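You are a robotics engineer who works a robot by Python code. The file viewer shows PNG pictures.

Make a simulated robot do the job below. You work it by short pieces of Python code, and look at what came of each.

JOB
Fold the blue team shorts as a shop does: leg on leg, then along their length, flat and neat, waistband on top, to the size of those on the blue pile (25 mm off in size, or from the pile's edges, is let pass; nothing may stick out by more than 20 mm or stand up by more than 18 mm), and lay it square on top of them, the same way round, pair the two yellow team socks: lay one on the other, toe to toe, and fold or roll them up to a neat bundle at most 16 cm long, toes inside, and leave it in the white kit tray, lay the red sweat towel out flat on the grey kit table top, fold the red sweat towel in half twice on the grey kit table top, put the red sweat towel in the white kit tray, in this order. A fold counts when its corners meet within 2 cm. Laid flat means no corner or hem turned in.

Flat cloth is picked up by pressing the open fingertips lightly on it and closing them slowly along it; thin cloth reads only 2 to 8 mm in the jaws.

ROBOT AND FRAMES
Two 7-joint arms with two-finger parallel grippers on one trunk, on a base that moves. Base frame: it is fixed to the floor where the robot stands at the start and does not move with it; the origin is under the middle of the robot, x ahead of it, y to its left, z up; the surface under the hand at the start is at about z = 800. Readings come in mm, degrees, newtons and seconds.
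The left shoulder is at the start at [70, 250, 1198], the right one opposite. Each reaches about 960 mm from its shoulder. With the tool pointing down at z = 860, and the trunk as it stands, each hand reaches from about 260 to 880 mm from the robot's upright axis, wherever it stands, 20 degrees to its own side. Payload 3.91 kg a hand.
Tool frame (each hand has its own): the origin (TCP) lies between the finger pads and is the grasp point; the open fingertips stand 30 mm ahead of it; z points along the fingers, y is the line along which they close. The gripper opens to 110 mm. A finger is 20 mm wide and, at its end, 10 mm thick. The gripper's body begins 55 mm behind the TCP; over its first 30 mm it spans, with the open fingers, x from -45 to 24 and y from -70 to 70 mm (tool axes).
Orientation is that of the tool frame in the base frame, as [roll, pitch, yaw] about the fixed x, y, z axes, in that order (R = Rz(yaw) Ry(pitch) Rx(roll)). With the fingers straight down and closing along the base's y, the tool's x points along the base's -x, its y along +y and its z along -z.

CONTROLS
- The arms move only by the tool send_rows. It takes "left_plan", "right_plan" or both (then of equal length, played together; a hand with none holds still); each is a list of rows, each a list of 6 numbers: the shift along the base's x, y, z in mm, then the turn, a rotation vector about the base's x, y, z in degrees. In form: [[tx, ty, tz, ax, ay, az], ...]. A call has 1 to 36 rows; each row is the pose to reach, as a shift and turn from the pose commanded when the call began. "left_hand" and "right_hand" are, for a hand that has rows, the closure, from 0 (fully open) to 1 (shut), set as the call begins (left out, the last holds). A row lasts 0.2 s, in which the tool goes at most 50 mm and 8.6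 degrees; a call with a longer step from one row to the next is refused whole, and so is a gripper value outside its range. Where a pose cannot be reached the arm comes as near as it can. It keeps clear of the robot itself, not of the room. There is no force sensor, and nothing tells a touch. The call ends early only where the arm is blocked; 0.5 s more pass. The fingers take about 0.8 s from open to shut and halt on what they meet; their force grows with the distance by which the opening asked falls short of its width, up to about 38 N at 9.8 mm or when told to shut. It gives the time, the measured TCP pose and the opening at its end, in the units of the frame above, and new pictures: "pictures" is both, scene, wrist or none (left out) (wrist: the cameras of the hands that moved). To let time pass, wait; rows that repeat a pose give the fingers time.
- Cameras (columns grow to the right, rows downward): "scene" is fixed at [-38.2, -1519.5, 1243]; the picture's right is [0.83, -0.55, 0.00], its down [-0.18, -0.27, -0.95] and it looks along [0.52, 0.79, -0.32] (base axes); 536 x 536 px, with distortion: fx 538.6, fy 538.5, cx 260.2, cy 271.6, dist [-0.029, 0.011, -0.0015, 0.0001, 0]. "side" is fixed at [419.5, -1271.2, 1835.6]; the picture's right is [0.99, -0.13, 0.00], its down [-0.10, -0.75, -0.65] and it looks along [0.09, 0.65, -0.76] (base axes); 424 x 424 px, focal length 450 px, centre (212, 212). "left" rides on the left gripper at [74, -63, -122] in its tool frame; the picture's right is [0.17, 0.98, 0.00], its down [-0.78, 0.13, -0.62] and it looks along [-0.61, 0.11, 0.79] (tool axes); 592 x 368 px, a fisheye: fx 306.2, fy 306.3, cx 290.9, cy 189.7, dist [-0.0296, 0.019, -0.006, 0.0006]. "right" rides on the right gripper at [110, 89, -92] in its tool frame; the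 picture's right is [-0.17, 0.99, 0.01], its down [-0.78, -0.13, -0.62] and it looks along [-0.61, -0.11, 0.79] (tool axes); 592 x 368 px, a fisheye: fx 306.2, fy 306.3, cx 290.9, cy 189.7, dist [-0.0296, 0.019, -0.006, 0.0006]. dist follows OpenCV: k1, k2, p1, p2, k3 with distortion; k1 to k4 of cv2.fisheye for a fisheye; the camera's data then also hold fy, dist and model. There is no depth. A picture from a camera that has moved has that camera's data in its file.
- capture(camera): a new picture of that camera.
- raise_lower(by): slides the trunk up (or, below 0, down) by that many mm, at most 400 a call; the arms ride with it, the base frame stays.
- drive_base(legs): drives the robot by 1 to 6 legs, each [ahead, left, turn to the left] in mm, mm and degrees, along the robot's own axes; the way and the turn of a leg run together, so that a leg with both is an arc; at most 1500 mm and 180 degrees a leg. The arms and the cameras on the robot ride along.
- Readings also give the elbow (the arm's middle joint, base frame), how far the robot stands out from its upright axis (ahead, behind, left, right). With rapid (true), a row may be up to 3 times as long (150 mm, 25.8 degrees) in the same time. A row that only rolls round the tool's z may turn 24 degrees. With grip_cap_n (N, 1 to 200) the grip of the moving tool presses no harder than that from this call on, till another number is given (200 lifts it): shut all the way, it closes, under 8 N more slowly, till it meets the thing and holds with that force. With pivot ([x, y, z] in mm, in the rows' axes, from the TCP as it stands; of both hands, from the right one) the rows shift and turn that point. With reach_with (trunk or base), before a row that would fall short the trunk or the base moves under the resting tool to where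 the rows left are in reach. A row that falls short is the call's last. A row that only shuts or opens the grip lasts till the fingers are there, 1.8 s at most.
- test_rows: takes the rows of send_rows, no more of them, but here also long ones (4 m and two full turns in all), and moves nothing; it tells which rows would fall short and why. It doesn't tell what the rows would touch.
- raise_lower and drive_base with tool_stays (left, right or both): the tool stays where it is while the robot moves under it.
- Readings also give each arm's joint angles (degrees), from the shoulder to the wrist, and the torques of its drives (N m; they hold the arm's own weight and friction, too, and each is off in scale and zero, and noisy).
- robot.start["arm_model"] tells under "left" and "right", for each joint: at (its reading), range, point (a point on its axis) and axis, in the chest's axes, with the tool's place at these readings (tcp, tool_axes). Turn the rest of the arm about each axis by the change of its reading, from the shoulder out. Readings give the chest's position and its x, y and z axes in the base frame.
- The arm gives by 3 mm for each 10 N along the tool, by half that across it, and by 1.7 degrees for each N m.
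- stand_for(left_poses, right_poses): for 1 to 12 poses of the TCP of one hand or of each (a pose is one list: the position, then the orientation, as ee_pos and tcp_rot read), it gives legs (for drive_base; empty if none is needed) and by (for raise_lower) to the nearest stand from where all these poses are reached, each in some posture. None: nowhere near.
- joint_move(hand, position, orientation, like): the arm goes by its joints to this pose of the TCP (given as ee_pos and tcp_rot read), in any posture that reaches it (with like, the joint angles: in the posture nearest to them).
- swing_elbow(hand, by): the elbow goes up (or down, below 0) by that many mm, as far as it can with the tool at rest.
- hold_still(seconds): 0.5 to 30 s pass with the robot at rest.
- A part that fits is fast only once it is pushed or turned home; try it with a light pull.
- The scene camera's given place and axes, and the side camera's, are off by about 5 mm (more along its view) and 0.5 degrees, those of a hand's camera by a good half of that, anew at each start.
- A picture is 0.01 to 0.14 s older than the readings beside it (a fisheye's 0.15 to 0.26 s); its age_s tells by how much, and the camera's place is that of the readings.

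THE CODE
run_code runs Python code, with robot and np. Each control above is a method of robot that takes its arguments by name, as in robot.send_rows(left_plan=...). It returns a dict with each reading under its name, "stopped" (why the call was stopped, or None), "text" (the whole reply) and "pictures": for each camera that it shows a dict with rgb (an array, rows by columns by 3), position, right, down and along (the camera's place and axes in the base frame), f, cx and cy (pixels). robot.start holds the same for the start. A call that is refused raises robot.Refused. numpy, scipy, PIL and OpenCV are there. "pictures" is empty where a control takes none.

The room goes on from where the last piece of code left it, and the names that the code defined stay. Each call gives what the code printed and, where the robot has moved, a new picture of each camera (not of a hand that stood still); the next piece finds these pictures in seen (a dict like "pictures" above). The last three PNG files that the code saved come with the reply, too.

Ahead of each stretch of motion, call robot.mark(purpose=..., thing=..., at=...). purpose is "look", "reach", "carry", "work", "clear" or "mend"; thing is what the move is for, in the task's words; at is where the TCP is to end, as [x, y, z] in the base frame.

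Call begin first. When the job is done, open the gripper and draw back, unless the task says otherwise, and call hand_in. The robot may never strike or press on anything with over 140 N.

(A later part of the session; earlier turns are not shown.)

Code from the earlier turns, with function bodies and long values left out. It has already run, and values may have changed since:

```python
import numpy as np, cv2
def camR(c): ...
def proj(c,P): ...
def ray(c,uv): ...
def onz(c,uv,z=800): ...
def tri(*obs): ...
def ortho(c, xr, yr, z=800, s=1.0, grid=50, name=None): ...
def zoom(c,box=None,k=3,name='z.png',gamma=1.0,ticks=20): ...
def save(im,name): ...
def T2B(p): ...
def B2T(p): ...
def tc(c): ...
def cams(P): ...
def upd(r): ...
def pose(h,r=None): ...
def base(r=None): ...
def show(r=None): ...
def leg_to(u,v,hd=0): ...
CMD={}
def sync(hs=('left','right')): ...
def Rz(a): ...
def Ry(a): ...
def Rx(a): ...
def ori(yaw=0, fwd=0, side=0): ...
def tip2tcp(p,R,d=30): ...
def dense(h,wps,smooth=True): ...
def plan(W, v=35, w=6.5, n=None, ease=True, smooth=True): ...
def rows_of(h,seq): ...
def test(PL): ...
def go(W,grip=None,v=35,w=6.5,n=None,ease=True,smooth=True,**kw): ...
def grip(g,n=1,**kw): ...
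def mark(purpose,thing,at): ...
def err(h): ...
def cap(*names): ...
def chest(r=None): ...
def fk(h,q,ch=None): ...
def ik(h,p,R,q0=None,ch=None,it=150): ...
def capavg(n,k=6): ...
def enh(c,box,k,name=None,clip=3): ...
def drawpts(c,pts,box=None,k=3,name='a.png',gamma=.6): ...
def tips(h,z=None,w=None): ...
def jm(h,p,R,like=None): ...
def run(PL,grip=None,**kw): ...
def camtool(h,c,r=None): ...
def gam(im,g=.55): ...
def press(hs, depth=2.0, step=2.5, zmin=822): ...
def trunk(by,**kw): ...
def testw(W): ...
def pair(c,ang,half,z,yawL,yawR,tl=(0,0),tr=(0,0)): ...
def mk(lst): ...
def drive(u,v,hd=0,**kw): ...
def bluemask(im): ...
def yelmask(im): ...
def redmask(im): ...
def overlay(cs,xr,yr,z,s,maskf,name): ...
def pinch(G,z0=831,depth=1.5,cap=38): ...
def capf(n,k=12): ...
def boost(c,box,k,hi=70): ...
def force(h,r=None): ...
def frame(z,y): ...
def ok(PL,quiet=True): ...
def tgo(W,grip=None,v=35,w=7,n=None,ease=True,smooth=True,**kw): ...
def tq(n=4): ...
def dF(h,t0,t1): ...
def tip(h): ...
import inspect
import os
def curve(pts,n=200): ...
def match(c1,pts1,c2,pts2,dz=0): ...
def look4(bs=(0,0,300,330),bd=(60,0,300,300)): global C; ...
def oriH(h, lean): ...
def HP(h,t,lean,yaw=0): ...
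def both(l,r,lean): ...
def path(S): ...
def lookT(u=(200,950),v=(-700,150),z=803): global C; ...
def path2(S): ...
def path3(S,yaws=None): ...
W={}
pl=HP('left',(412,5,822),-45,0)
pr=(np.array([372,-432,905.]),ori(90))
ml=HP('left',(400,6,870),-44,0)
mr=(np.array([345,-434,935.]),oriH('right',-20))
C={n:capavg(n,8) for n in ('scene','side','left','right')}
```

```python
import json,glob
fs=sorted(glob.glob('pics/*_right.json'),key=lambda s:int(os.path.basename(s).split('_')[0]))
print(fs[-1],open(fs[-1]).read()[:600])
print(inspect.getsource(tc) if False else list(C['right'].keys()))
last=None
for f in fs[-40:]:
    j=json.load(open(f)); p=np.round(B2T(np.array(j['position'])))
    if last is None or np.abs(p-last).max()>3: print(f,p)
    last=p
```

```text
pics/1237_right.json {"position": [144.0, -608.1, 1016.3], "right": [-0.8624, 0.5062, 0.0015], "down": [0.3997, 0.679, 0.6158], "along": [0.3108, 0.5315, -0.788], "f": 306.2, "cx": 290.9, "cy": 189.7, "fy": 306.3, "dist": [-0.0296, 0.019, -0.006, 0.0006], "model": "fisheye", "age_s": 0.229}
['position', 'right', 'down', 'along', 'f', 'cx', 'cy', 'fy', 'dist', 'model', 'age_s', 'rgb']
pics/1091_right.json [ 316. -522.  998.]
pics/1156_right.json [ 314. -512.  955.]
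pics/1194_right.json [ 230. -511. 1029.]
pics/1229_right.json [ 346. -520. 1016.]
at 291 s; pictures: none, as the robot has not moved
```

```python
from PIL import Image
def loadpic(n):
    j=json.load(open(f'pics/{n}.json')); j['rgb']=np.array(Image.open(f'pics/{n}.png').convert('RGB')); return tc(j)
Rp=loadpic('1196_right') if os.path.exists('pics/1196_right.json') else loadpic('1194_right')
Rn=C['right']
print('strip outer',tri((Rp,(375,60)),(Rn,(304,86))), tri((C['scene'],(69,321)),(Rn,(304,86))))
print('strip inner',tri((Rp,(362,57)),(Rn,(293,86))), tri((C['scene'],(73,318.5)),(Rn,(293,86))))
print('dent',tri((Rp,(353,49)),(Rn,(270,76))), tri((C['scene'],(83,329)),(Rn,(270,76))))
print('crease end',tri((Rp,(354,105)),(Rn,(291,148))), tri((C['scene'],(78,306)),(Rn,(291,148))))
print('hem mid',tri((C['scene'],(103,322)),(Rn,(222,101))))
zoom(Rn,(200,60,330,200),7,'a.png',0.3,10)
print(onz(C['left'],np.array([[355,88.],[350,97],[341,110]]),815))
Lp=loadpic([os.path.basename(f)[:-5] for f in sorted(glob.glob('pics/*_left.json'),key=lambda s:int(os.path.basename(s).split('_')[0])) if 1190<int(os.path.basename(f).split('_')[0])<1225][0])
print('W',tri((Lp,(245,48)),(C['left'],(355,88))))
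boost(C['left'],(300,60,400,170),8,90) if False else zoom(C['left'],(300,60,420,170),8,'b.png',0.3,10)
```

```text
strip outer (array([ 348.8, -453.1,  817.3]), [0.0, 0.0]) (array([ 350.6, -457.7,  832.2]), [2.0, 2.0])
strip inner (array([ 355.7, -457.1,  825.2]), [0.2, 0.2]) (array([ 357.8, -460.5,  837.5]), [2.8, 2.8])
dent (array([ 370.5, -462. ,  812.9]), [1.0, 1.0]) (array([ 373.4, -462.9,  815.1]), [3.2, 3.2])
crease end (array([ 364.1, -417.3,  834.4]), [1.1, 1.1]) (array([ 365.3, -422.4,  846.7]), [2.3, 2.3])
hem mid (array([ 409.7, -453.2,  820.7]), [3.9, 3.9])
[[446.8  23.6 815. ]
 [444.   18.1 815. ]
 [438.1  10.5 815. ]]
W (array([439.3,  25.9, 819.3]), [0.2, 0.2])
at 291 s; pictures: a.png, b.png
```

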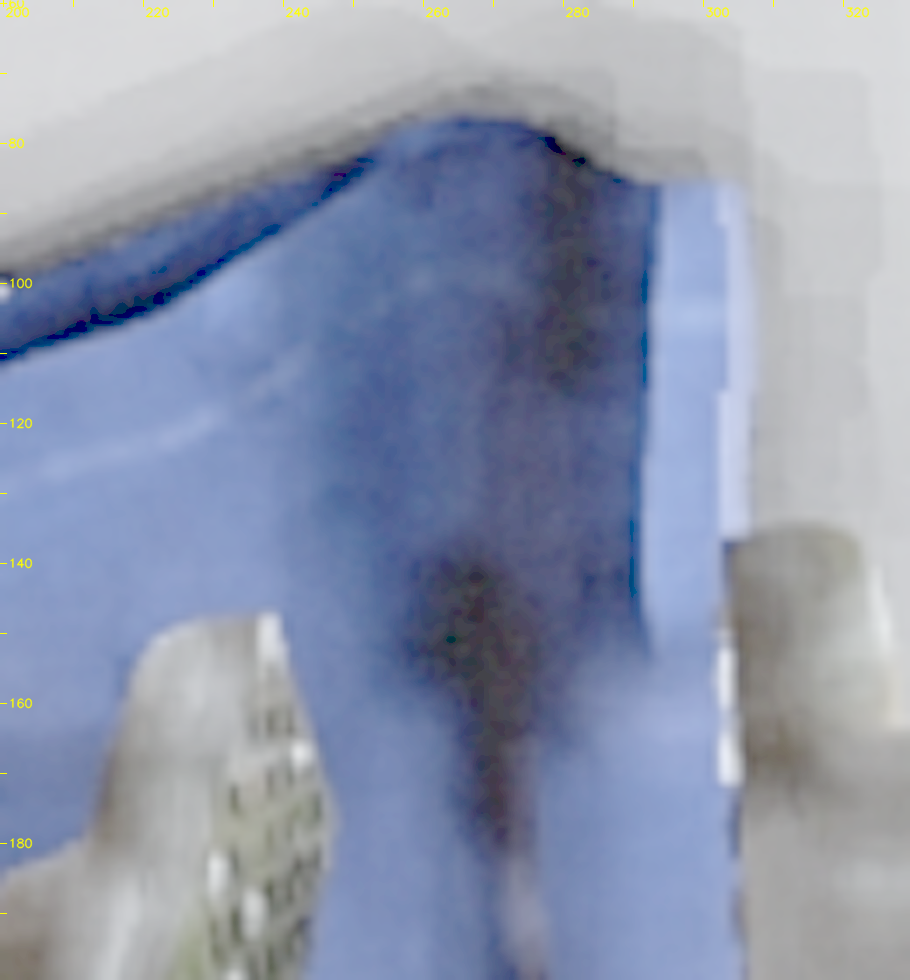

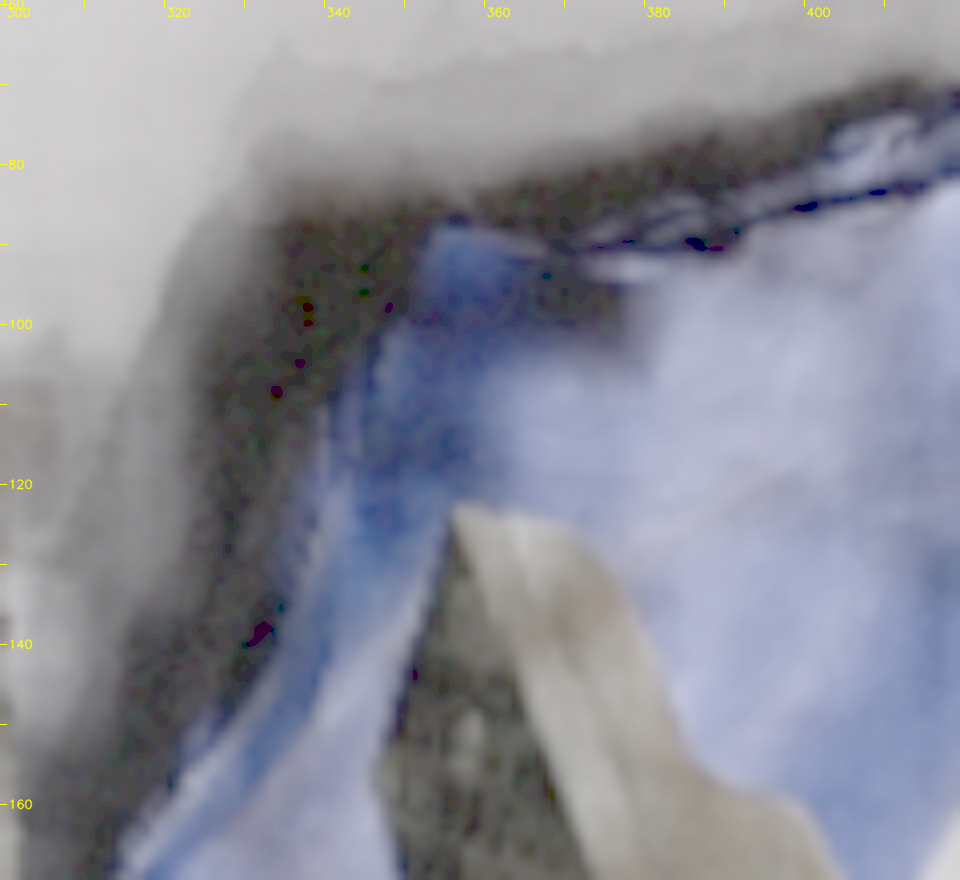

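```python
Wd={'left':[HP('left',(420,4,821),-45),HP('left',(435,4,820.5),-45),HP('left',(451,4,820),-45)],
    'right':[HP('right',(335,-433,862),-25),HP('right',(340,-433,828),-42),HP('right',(370,-433,824),-42)]}
tgo(Wd,grip={'left':21,'right':36},v=22)
C0={n:capavg(n,4) for n in ('left','right')}
grip({'left':0,'right':0},n=5,grip_cap_n=25); show()
C={n:capavg(n,6) for n in ('scene','side','left','right')}
save(np.vstack([np.hstack([zoom(c['left'],(200,30,440,210),3,None,0.4),zoom(c['right'],(200,30,440,210),3,None,0.4)]) for c in (C0,C)]),'a.png')
zoom(C['scene'],(40,220,160,345),8,'b.png',0.4,10)
```

```text
t 296.9 stopped None base [  52.3 -241.     0.2] chest z 1368.9
  left p [426.5   2.6 843.2] z [0.71, 0.0, -0.7] y [0.7, -0.0, 0.71] w 2.7 q [44.0, 52.0, -115.0, 119.0, -22.0, -72.0, 24.0] elb [297.0, 316.0, 1175.0]
  right p [ 347.8 -434.6  847.6] z [0.67, 0.0, -0.74] y [-0.74, -0.0, -0.67] w 3.1 q [37.0, 47.0, -117.0, 124.0, -25.0, -83.0, 23.0] elb [289.0, -769.0, 1135.0]
at 297 s; pictures: scene, right, left, side, a.png, b.png
```

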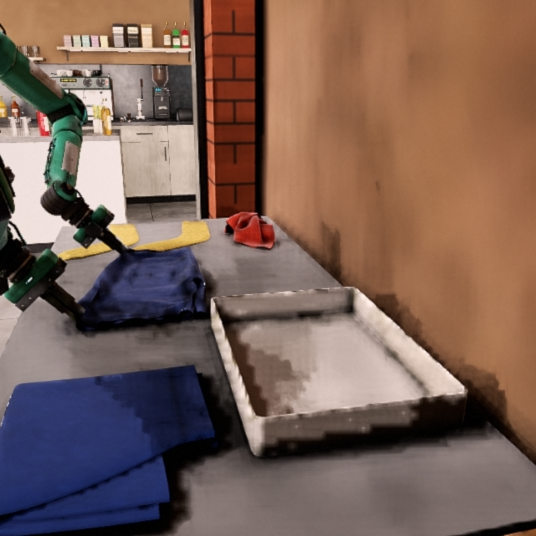

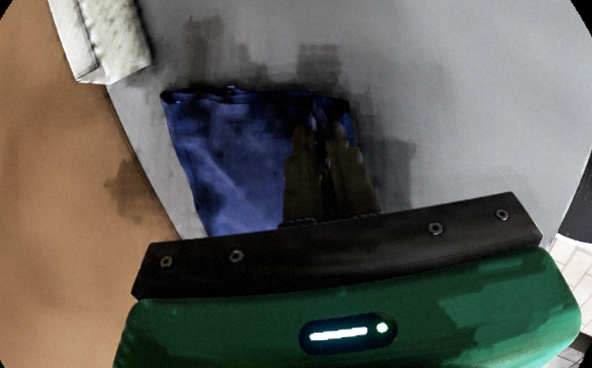

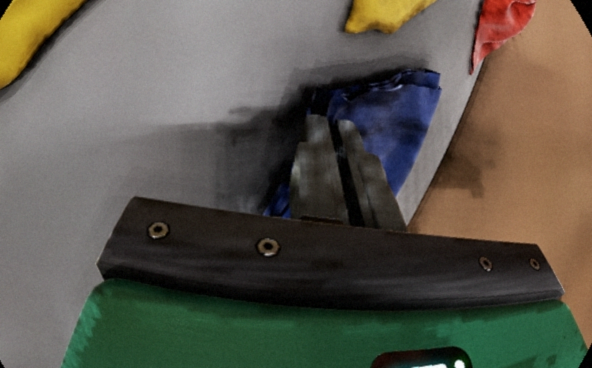

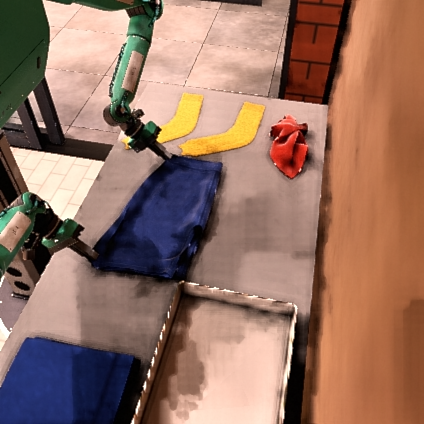

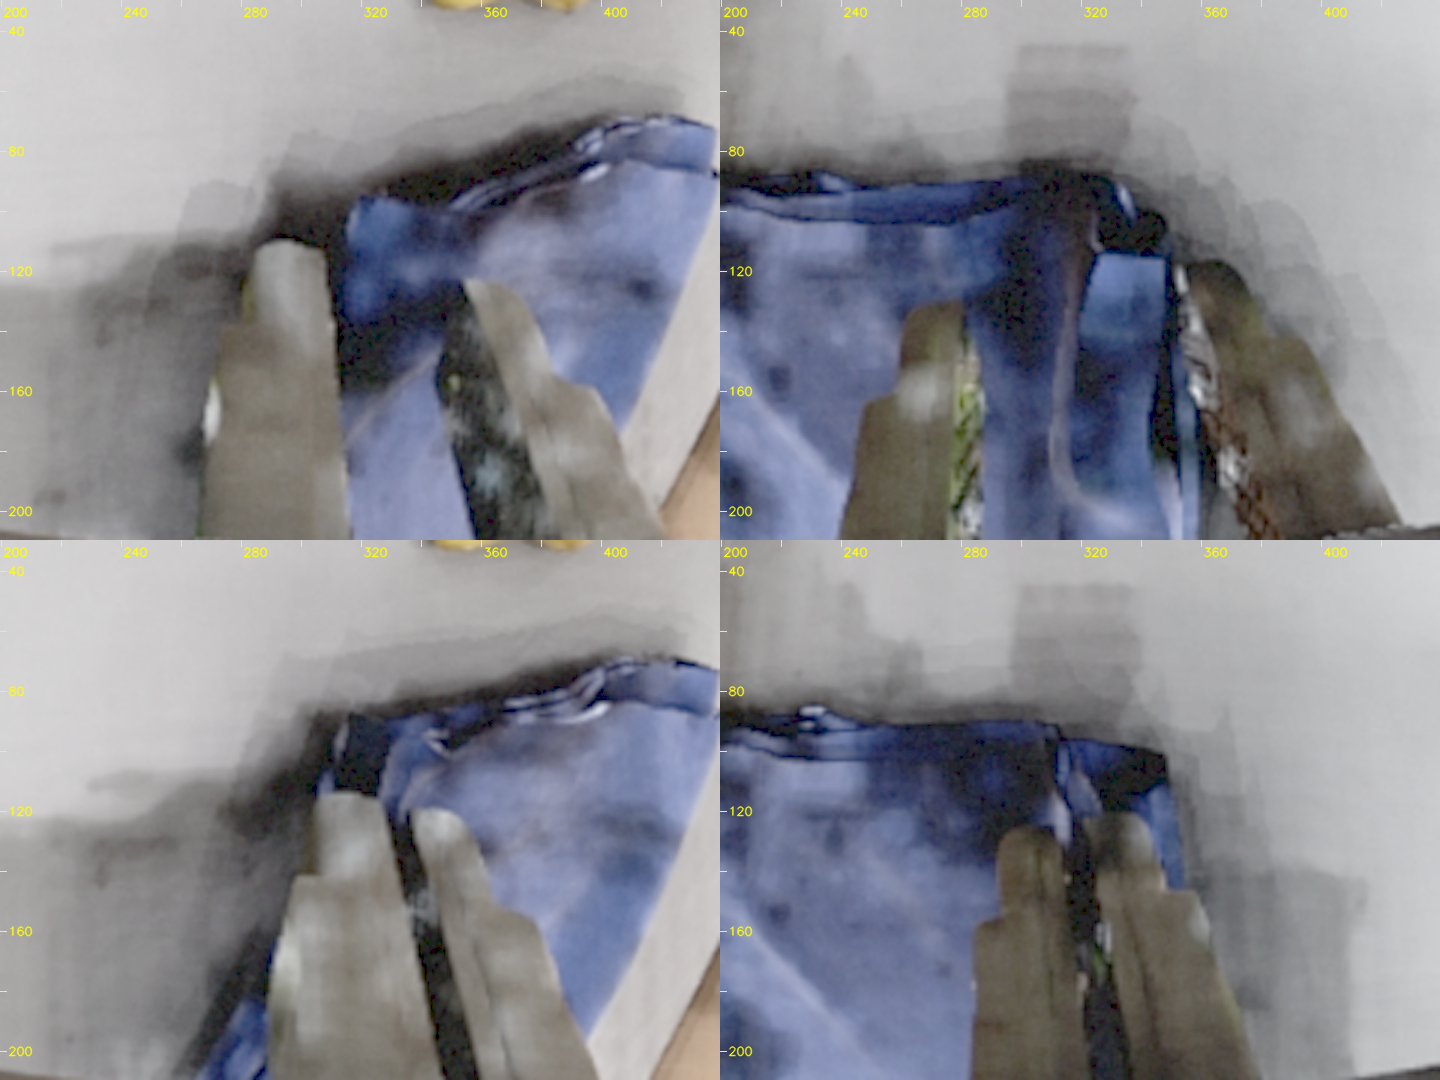

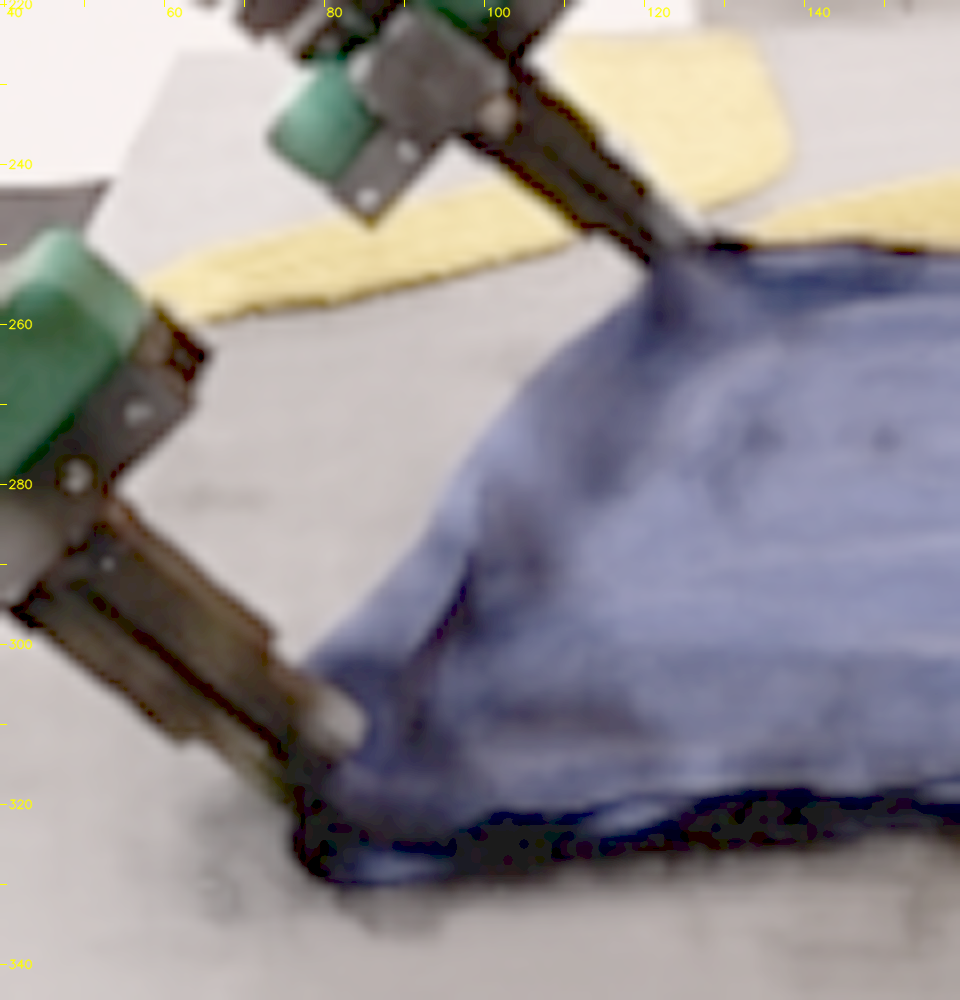

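```python
mark('mend','blue team shorts (line up the top leg)',(371,-431,848))
tgo(path3([((540,3,905),(515,-433,968),-36,-34),((642,3,980),(655,-433,1058),-24,-24)],[0,0]),v=38)
tgo(path3([((597,3,945),(588,-432,1014),-28,-28),((542,3,893),(497,-431,923),-35,-35),((497,3,848),(422,-431,851),-40,-40)],[0,0,0]),v=32); show()
C={n:capavg(n,8) for n in ('scene','side','left','right')}
save(np.hstack([zoom(C['left'],(180,0,450,240),3,None,0.45),zoom(C['right'],(170,0,450,240),3,None,0.45)]),'a.png')
zoom(C['scene'],(40,200,240,350),5,'b.png',0.5)
save(gam(ortho(C['side'],(300,700),(-520,80),812,1.8,50,None),0.5),'c.png')
```

```text
441 443 441 437 440 t 302.7 stopped None base [  52.3 -241.     0.2] chest z 1368.3
  left p [474.9   1.2 872.1] z [0.65, 0.0, -0.76] y [0.76, -0.0, 0.65] w 2.7 q [52.0, 53.0, -113.0, 121.0, -8.0, -67.0, 16.0] elb [319.0, 320.0, 1205.0]
  right p [ 399.8 -432.7  874.9] z [0.65, 0.0, -0.76] y [-0.76, -0.0, -0.65] w 3.1 q [44.0, 48.0, -113.0, 126.0, -14.0, -80.0, 18.0] elb [311.0, -774.0, 1160.0]
at 303 s; pictures: scene, right, left, side, a.png, b.png, c.png
```

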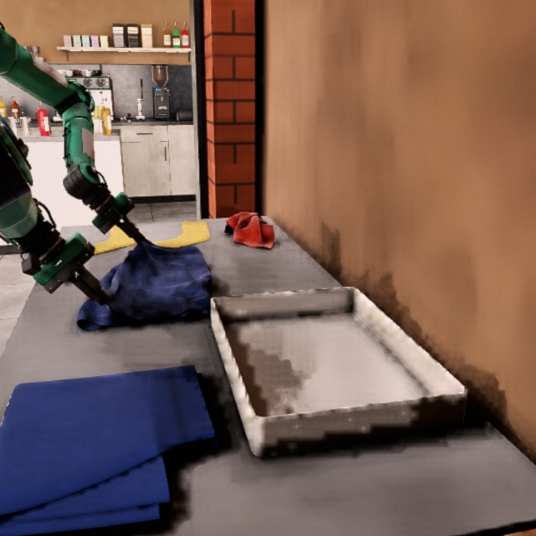

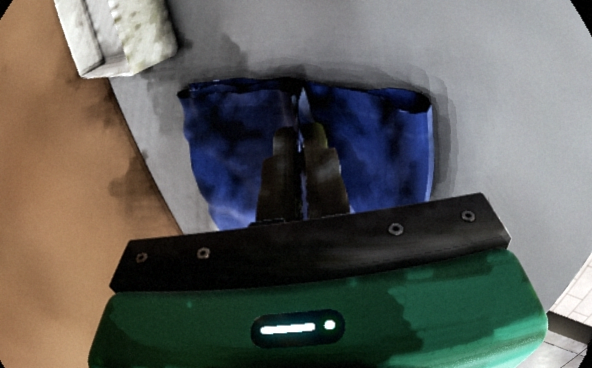

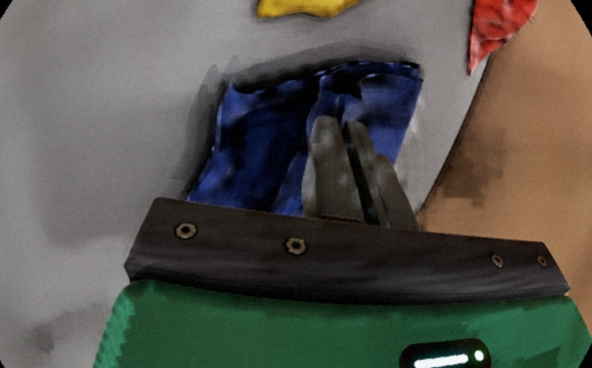

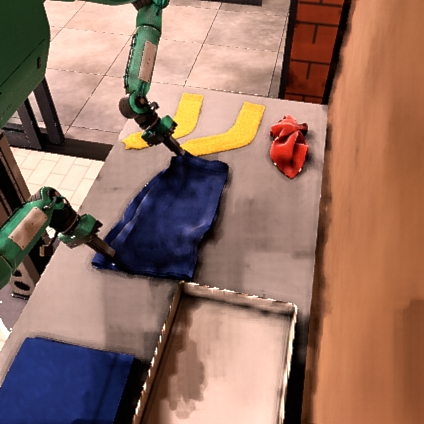

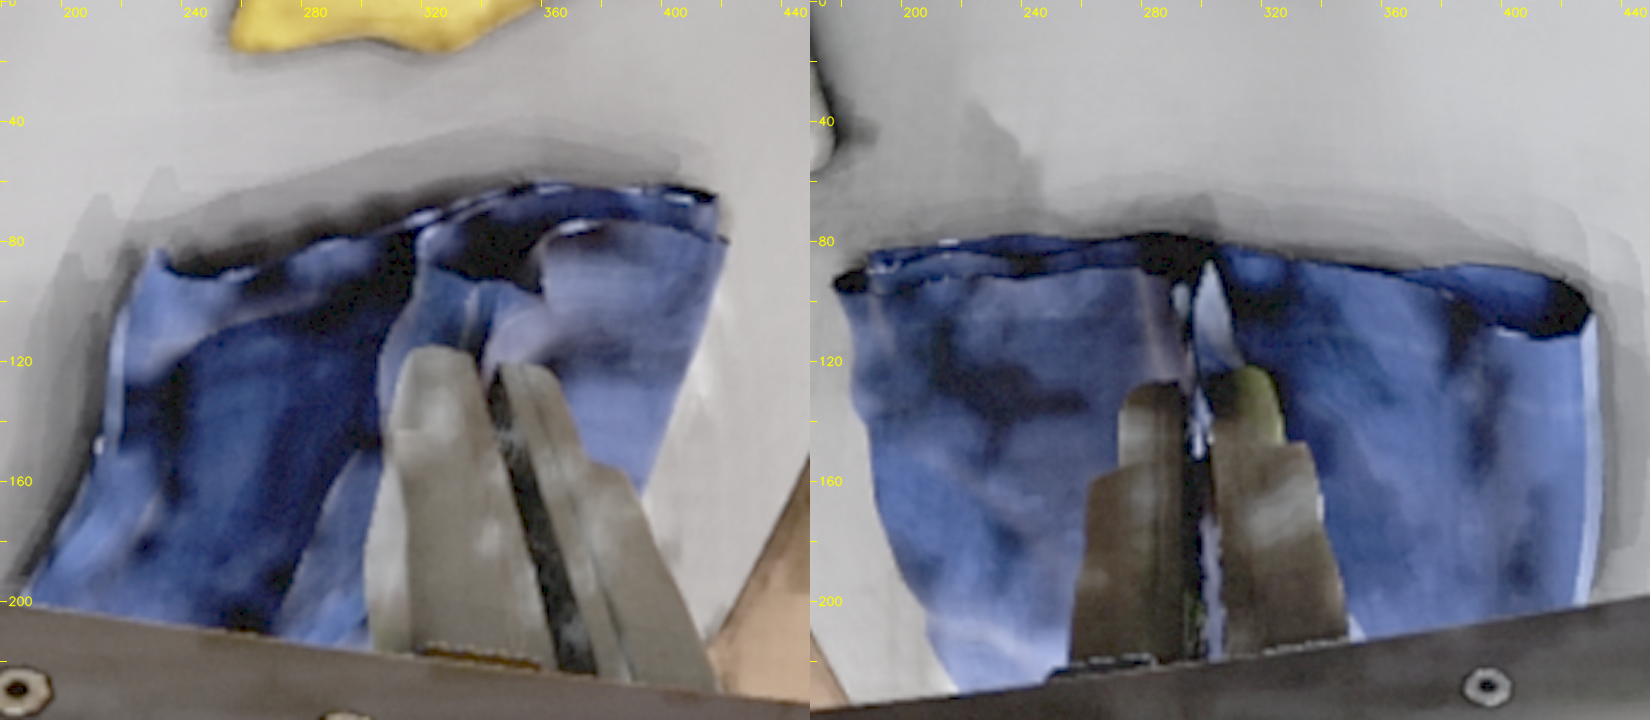

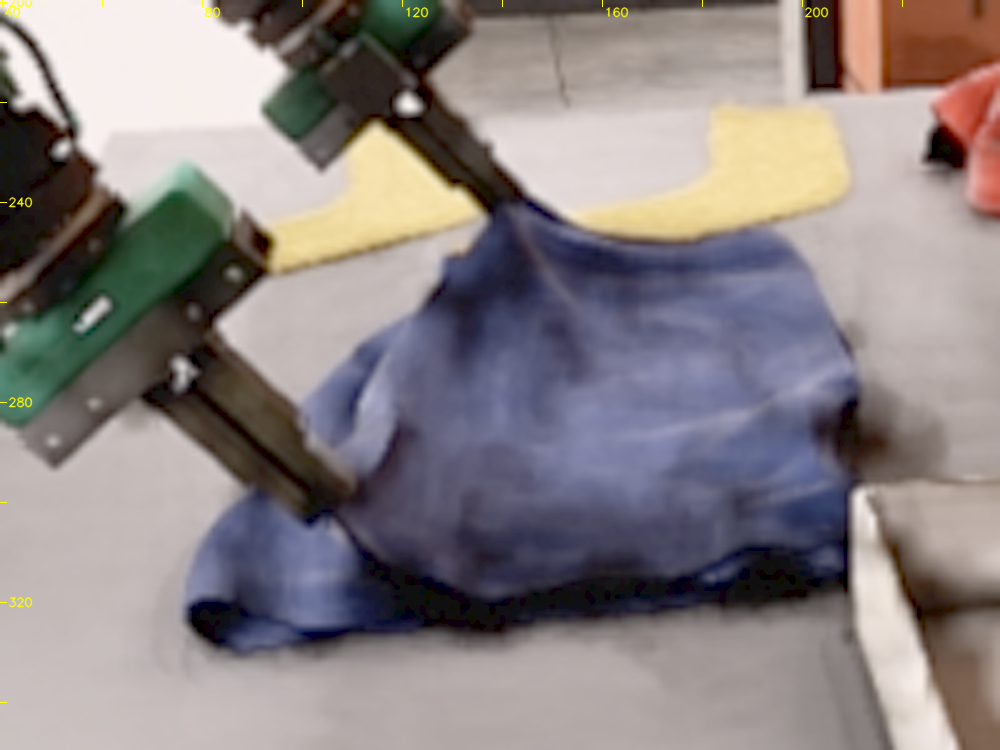

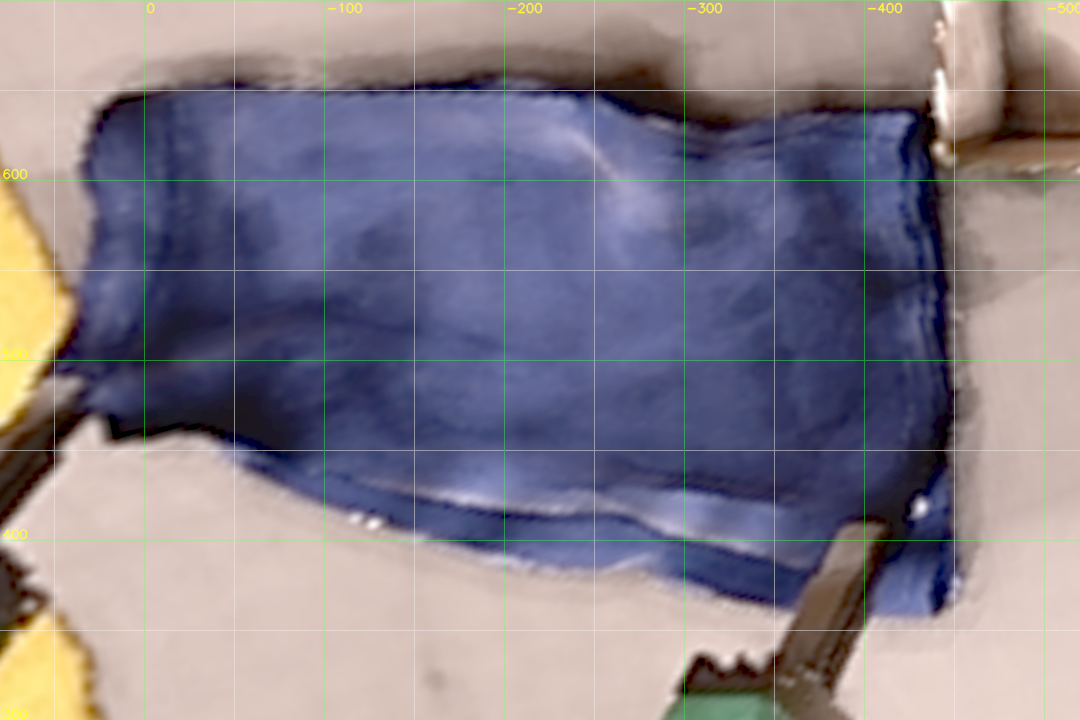

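```python
print('Wp',tri((C['left'],(232,84)),(C['side'],(172.5,158))), onz(C['left'],np.array([232,84.]),815))
tgo(path3([((466,3,823),(380,-431,826),-42,-42)],[0]),v=16)
C={n:capavg(n,8) for n in ('scene','side','left','right')}
save(np.hstack([zoom(C['left'],(180,0,450,240),3,None,0.45),zoom(C['right'],(150,0,420,240),3,None,0.45)]),'a.png')
zoom(C['scene'],(40,200,240,350),5,'b.png',0.5)
save(gam(ortho(C['side'],(300,700),(-520,80),812,1.8,50,None),0.5),'c.png')
```

```text
Wp (array([458.5,  18.2, 807.8]), [2.0, 2.0]) [[455.9  22.  815. ]]
442
at 304 s; pictures: scene, right, left, side, a.png, b.png, c.png
```

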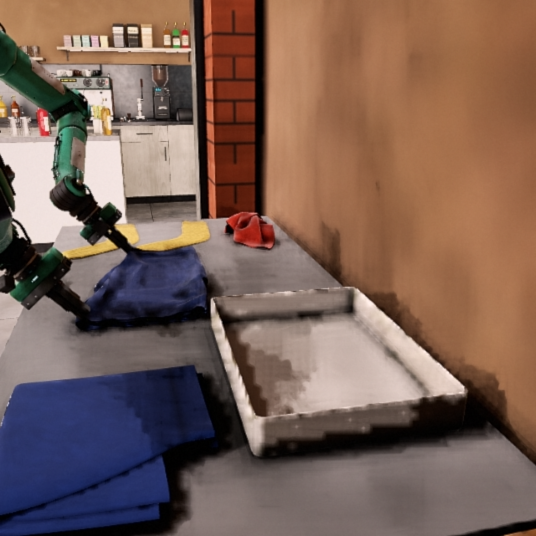

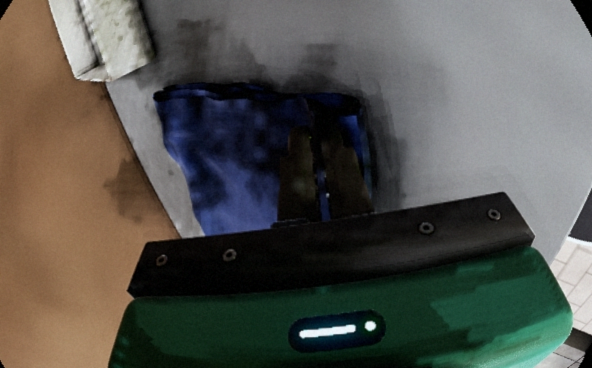

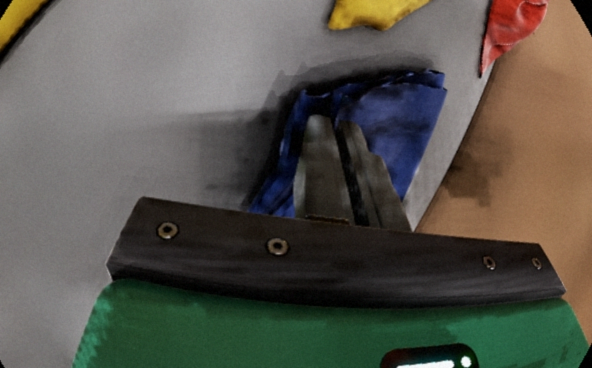

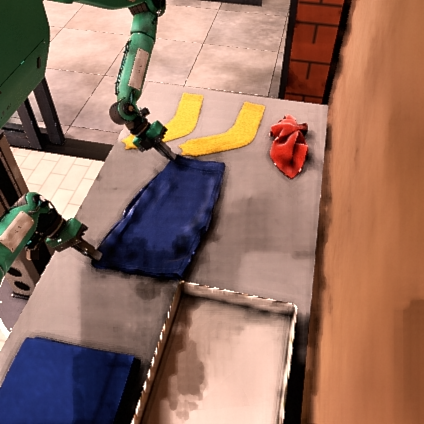

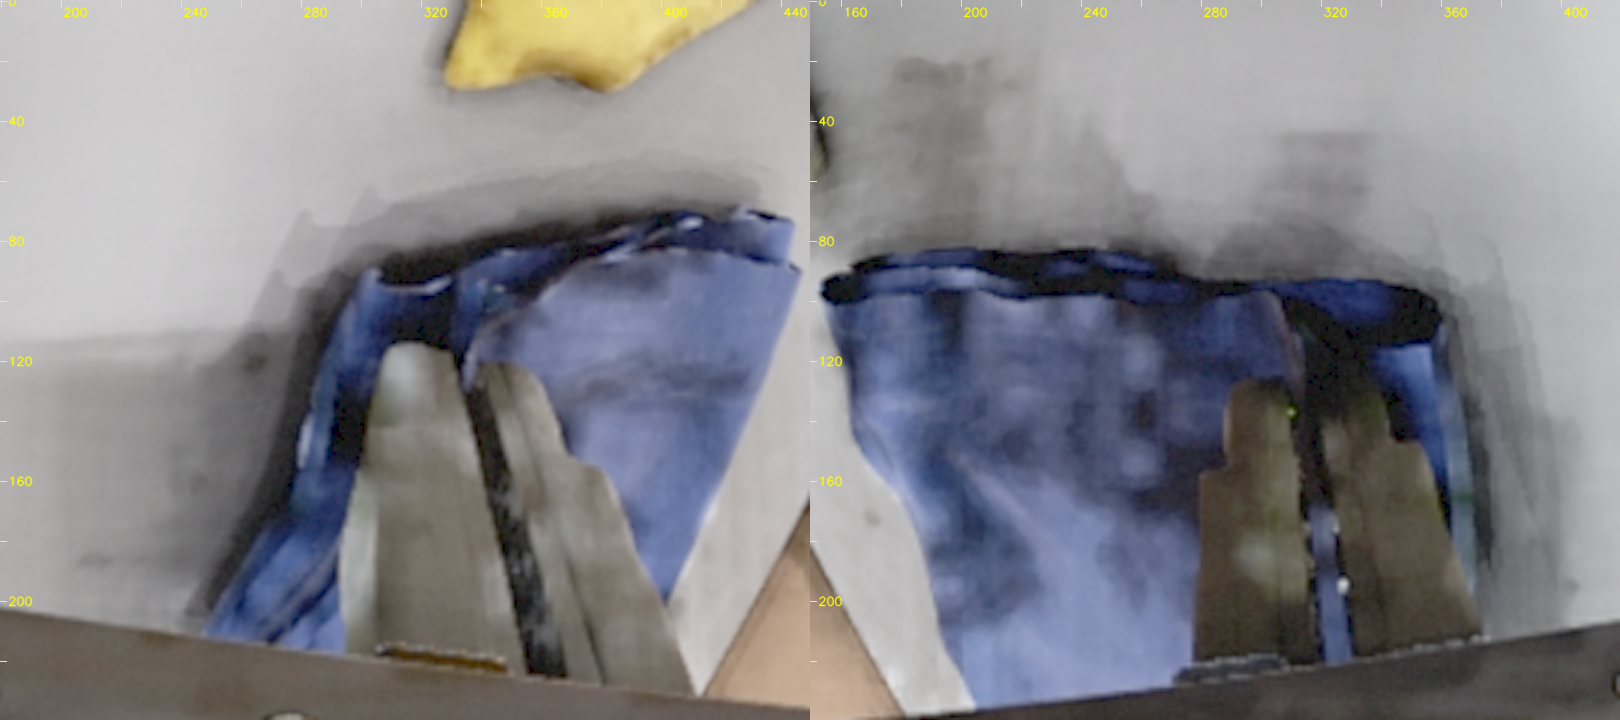

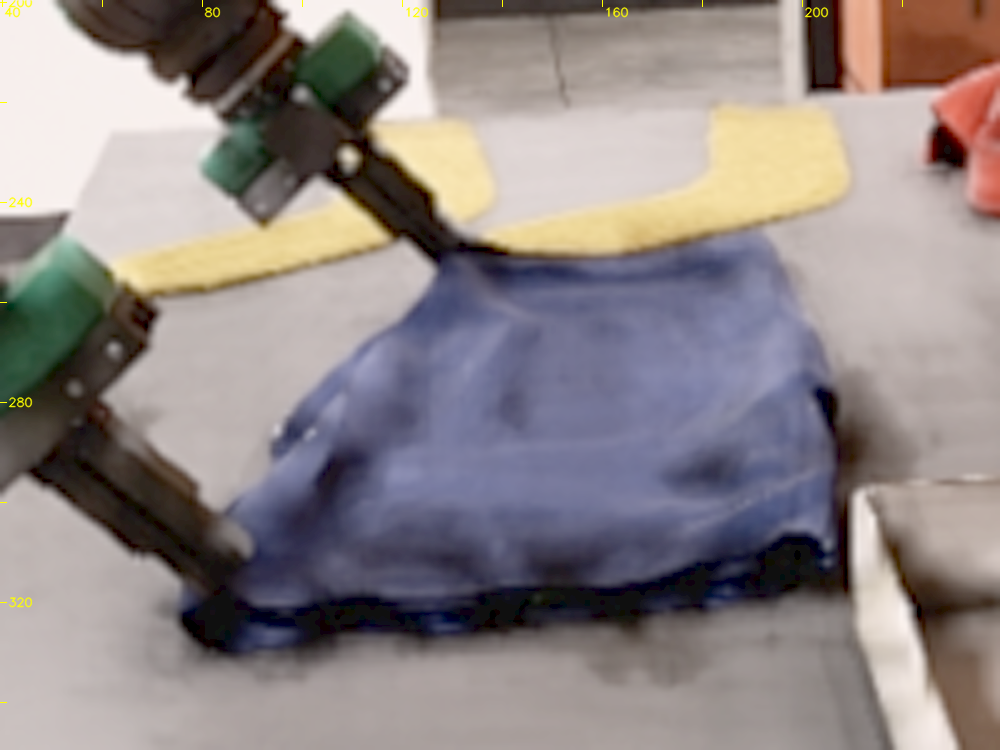

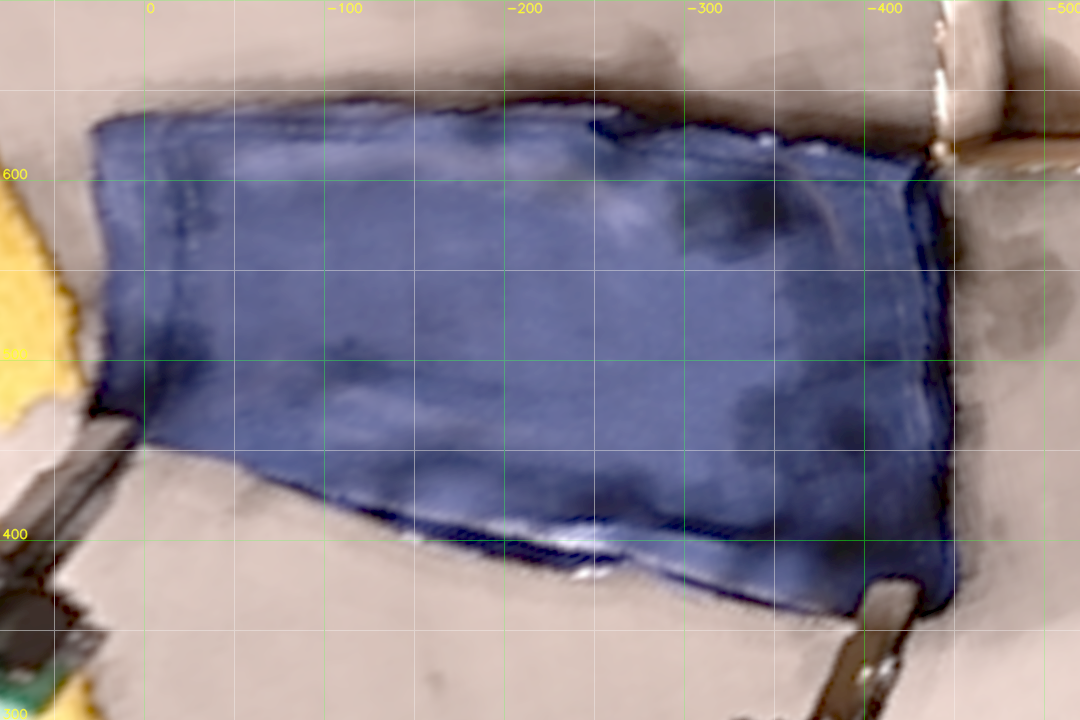

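```python
mark('clear','blue team shorts',(330,-431,925))
grip({'left':18,'right':20},n=3)
W={}
for h in ('left','right'):
    p,R=CMD[h]; z=R[:,2]
    W[h]=[(p-25*z+[-6,0,-4],R),(p-45*z+[0,0,45],oriH(h,-32))]
tgo(W,v=25); show()
C={n:capavg(n,8) for n in ('scene','side','left','right')}
save(np.hstack([zoom(C['left'],(180,0,450,240),3,None,0.45),zoom(C['right'],(150,0,420,240),3,None,0.45)]),'a.png')
zoom(C['scene'],(40,200,240,350),5,'b.png',0.4)
save(gam(ortho(C['side'],(300,700),(-520,80),812,1.8,50,None),0.5),'c.png')
```

```text
t 306.8 stopped None base [  52.3 -241.     0.2] chest z 1369.1
  left p [412.2   1.1 926.1] z [0.53, 0.0, -0.85] y [0.85, -0.0, 0.53] w 17.9 q [54.0, 58.0, -114.0, 134.0, 1.0, -73.0, 12.0] elb [302.0, 342.0, 1231.0]
  right p [ 327.6 -432.6  928.8] z [0.53, 0.01, -0.85] y [-0.85, -0.0, -0.53] w 20.3 q [42.0, 51.0, -114.0, 140.0, -10.0, -88.0, 15.0] elb [294.0, -789.0, 1167.0]
at 307 s; pictures: scene, right, left, side, a.png, b.png, c.png
```

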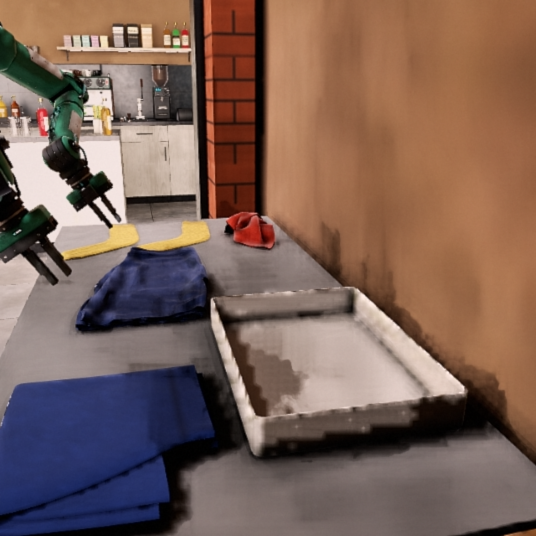

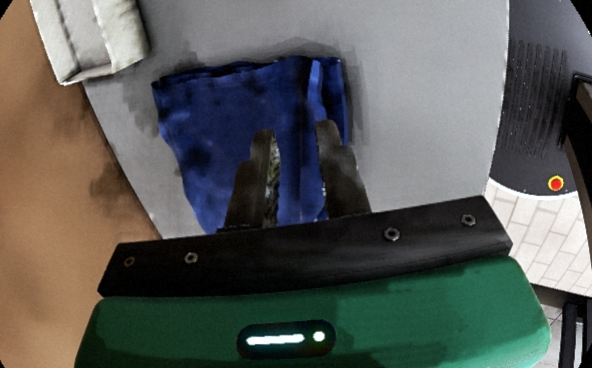

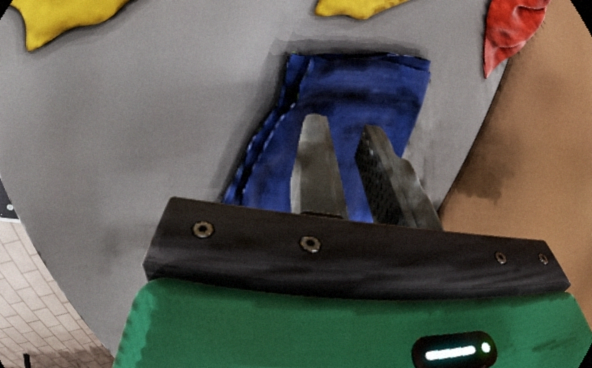

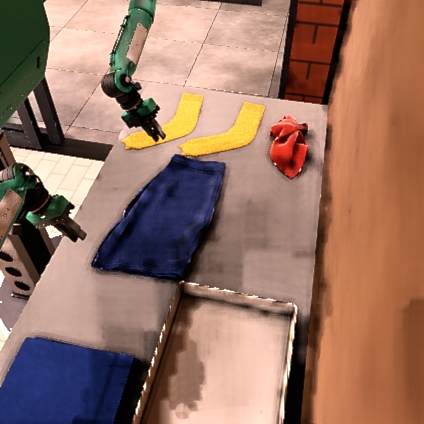

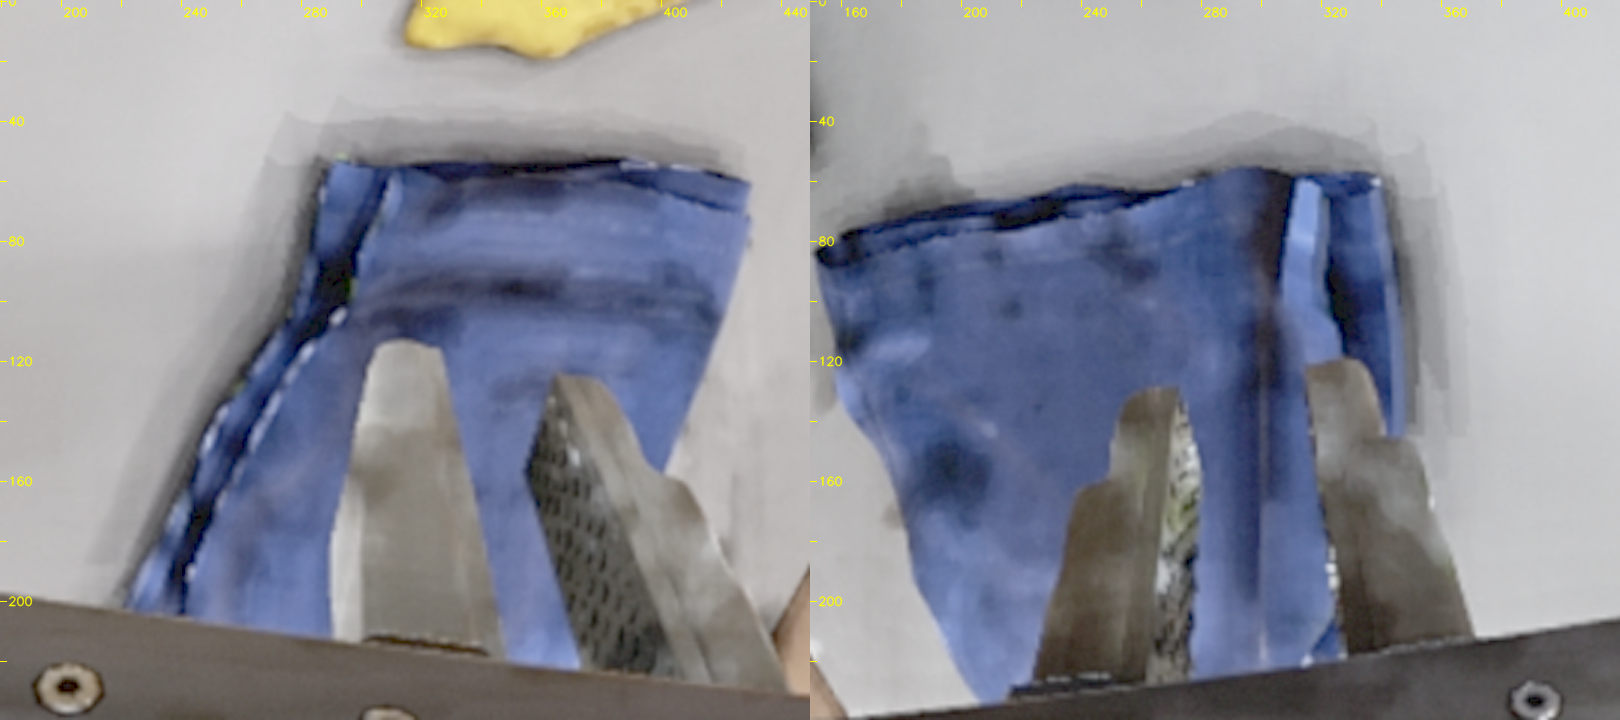

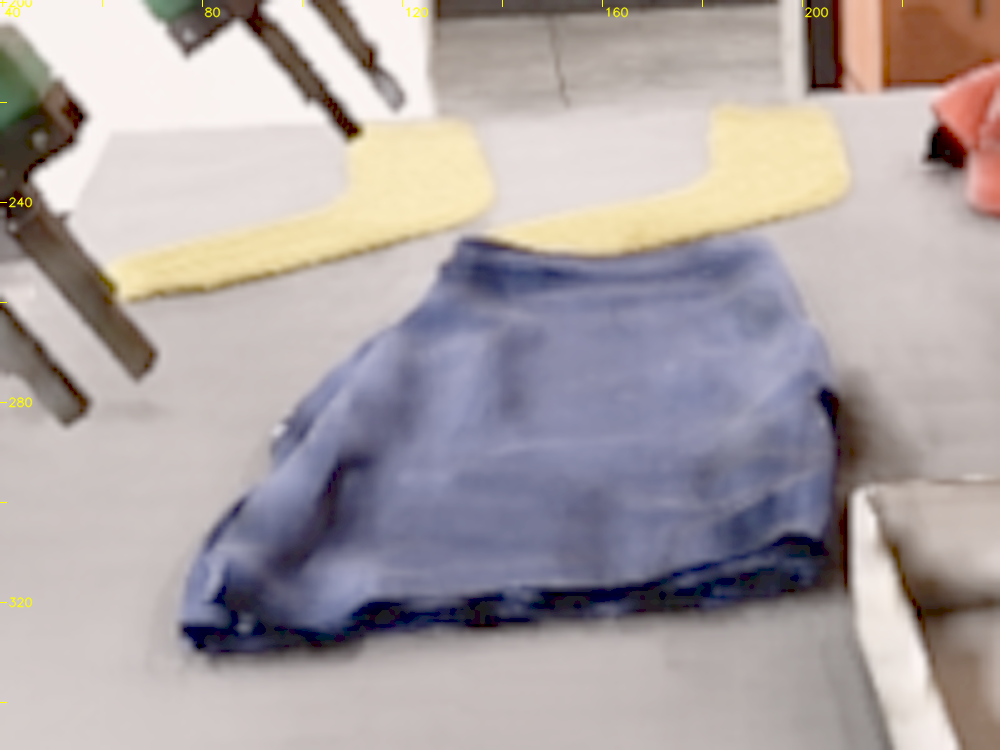

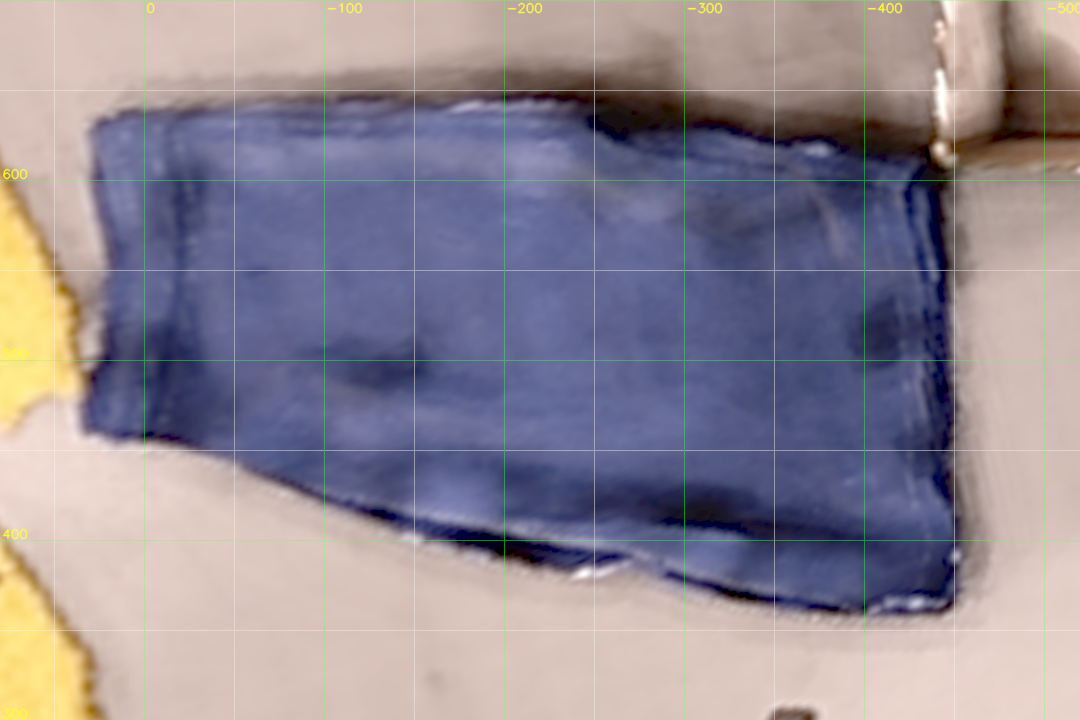

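```python
Lc=C['left']
print('sock',onz(Lc,np.array([[316,14.],[340,14],[362,18],[385,6]]),804).round(0))
for z in (808,820): print(z,onz(Lc,np.array([[291,54.],[312,57],[340,56],[385,55],[428,60],[429,70]]),z).round(0))
print('W',tri((Lc,(311,57)),(C['side'],(174.5,154.5))),tri((Lc,(311,57)),(C['scene'],(132,247.5))))
print('Wc',tri((Lc,(429,70)),(C['side'],(225,163))))
def oriW(h,lam,sp,rot=0):
    # waistband grip; rot=0: waistband along u (left hand far). lam>0: fingers lean toward -v; sp: wrists spread apart
    return Rz(rot)@Rx(-lam)@(ori(-180,sp) if h=='left' else ori(0,sp))
for h in ('left','right'): print(h,oriW(h,12,8)[:,2].round(2),oriW(h,12,8)[:,0].round(2))
def WP(h,t,lam,sp,rot=0):
    R=oriW(h,lam,sp,rot); return (tip2tcp(np.array(t,float),R),R)
Wd={'left':[(np.array([540,20,950.]),ori(-135)),WP('left',(615,8,865),12,8),WP('left',(615,8,806),12,8)],
    'right':[(np.array([390,-230,950.]),ori(45)),WP('right',(478,8,865),12,8),WP('right',(478,8,806),12,8)]}
test(plan(Wd))
for h in Wd: print(h,[(lambda x:(x[0].round(0).tolist(),round(x[1],1)))(ik(h,*w)) for w in Wd[h]])
```

```text
sock [[475.  54. 804.]
 [498.  58. 804.]
 [524.  58. 804.]
 [550.  75. 804.]]
808 [[456.  21. 808.]
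 [476.  19. 808.]
 [505.  21. 808.]
 [563.  27. 808.]
 [643.  30. 808.]
 [653.  18. 808.]]
820 [[448.  24. 820.]
 [467.  22. 820.]
 [494.  25. 820.]
 [549.  30. 820.]
 [623.  33. 820.]
 [632.  21. 820.]]
W (array([464.2,  22. , 820.8]), [1.0, 1.0]) (array([467.2,  24.6, 828.2]), [6.3, 6.3])
Wc (array([635.7,  20.7, 818.2]), [0.1, 0.1])
left [-0.1 -0.2 -1. ] [ 1.  -0.  -0.1]
right [ 0.1 -0.2 -1. ] [-1.  -0.  -0.1]
21 rows: right hand would fall short: row 18, 19, 20, 21 (row 18: the arm would meet the robot's body; short by 19.0 mm and 6.0 degrees; the last pose is in reach with the trunk moved by -200.0 mm; with reach_with the robot looks for a place from which the rows are in reach)
left [([62.0, 53.0, -91.0, 110.0, 65.0, -75.0, -74.0], np.float64(0.0)), ([60.0, 44.0, -89.0, 84.0, 85.0, -67.0, -143.0], np.float64(0.0)), ([56.0, 40.0, -89.0, 76.0, 84.0, -63.0, -147.0], np.float64(0.0))]
right [([63.0, 18.0, -104.0, 117.0, 57.0, -84.0, 60.0], np.float64(0.0)), ([52.0, -23.0, -95.0, 58.0, 45.0, -93.0, 85.0], np.float64(7.0)), ([43.0, -23.0, -91.0, 48.0, 35.0, -88.0, 79.0], np.float64(35.4))]
at 307 s; pictures: scene, side
```

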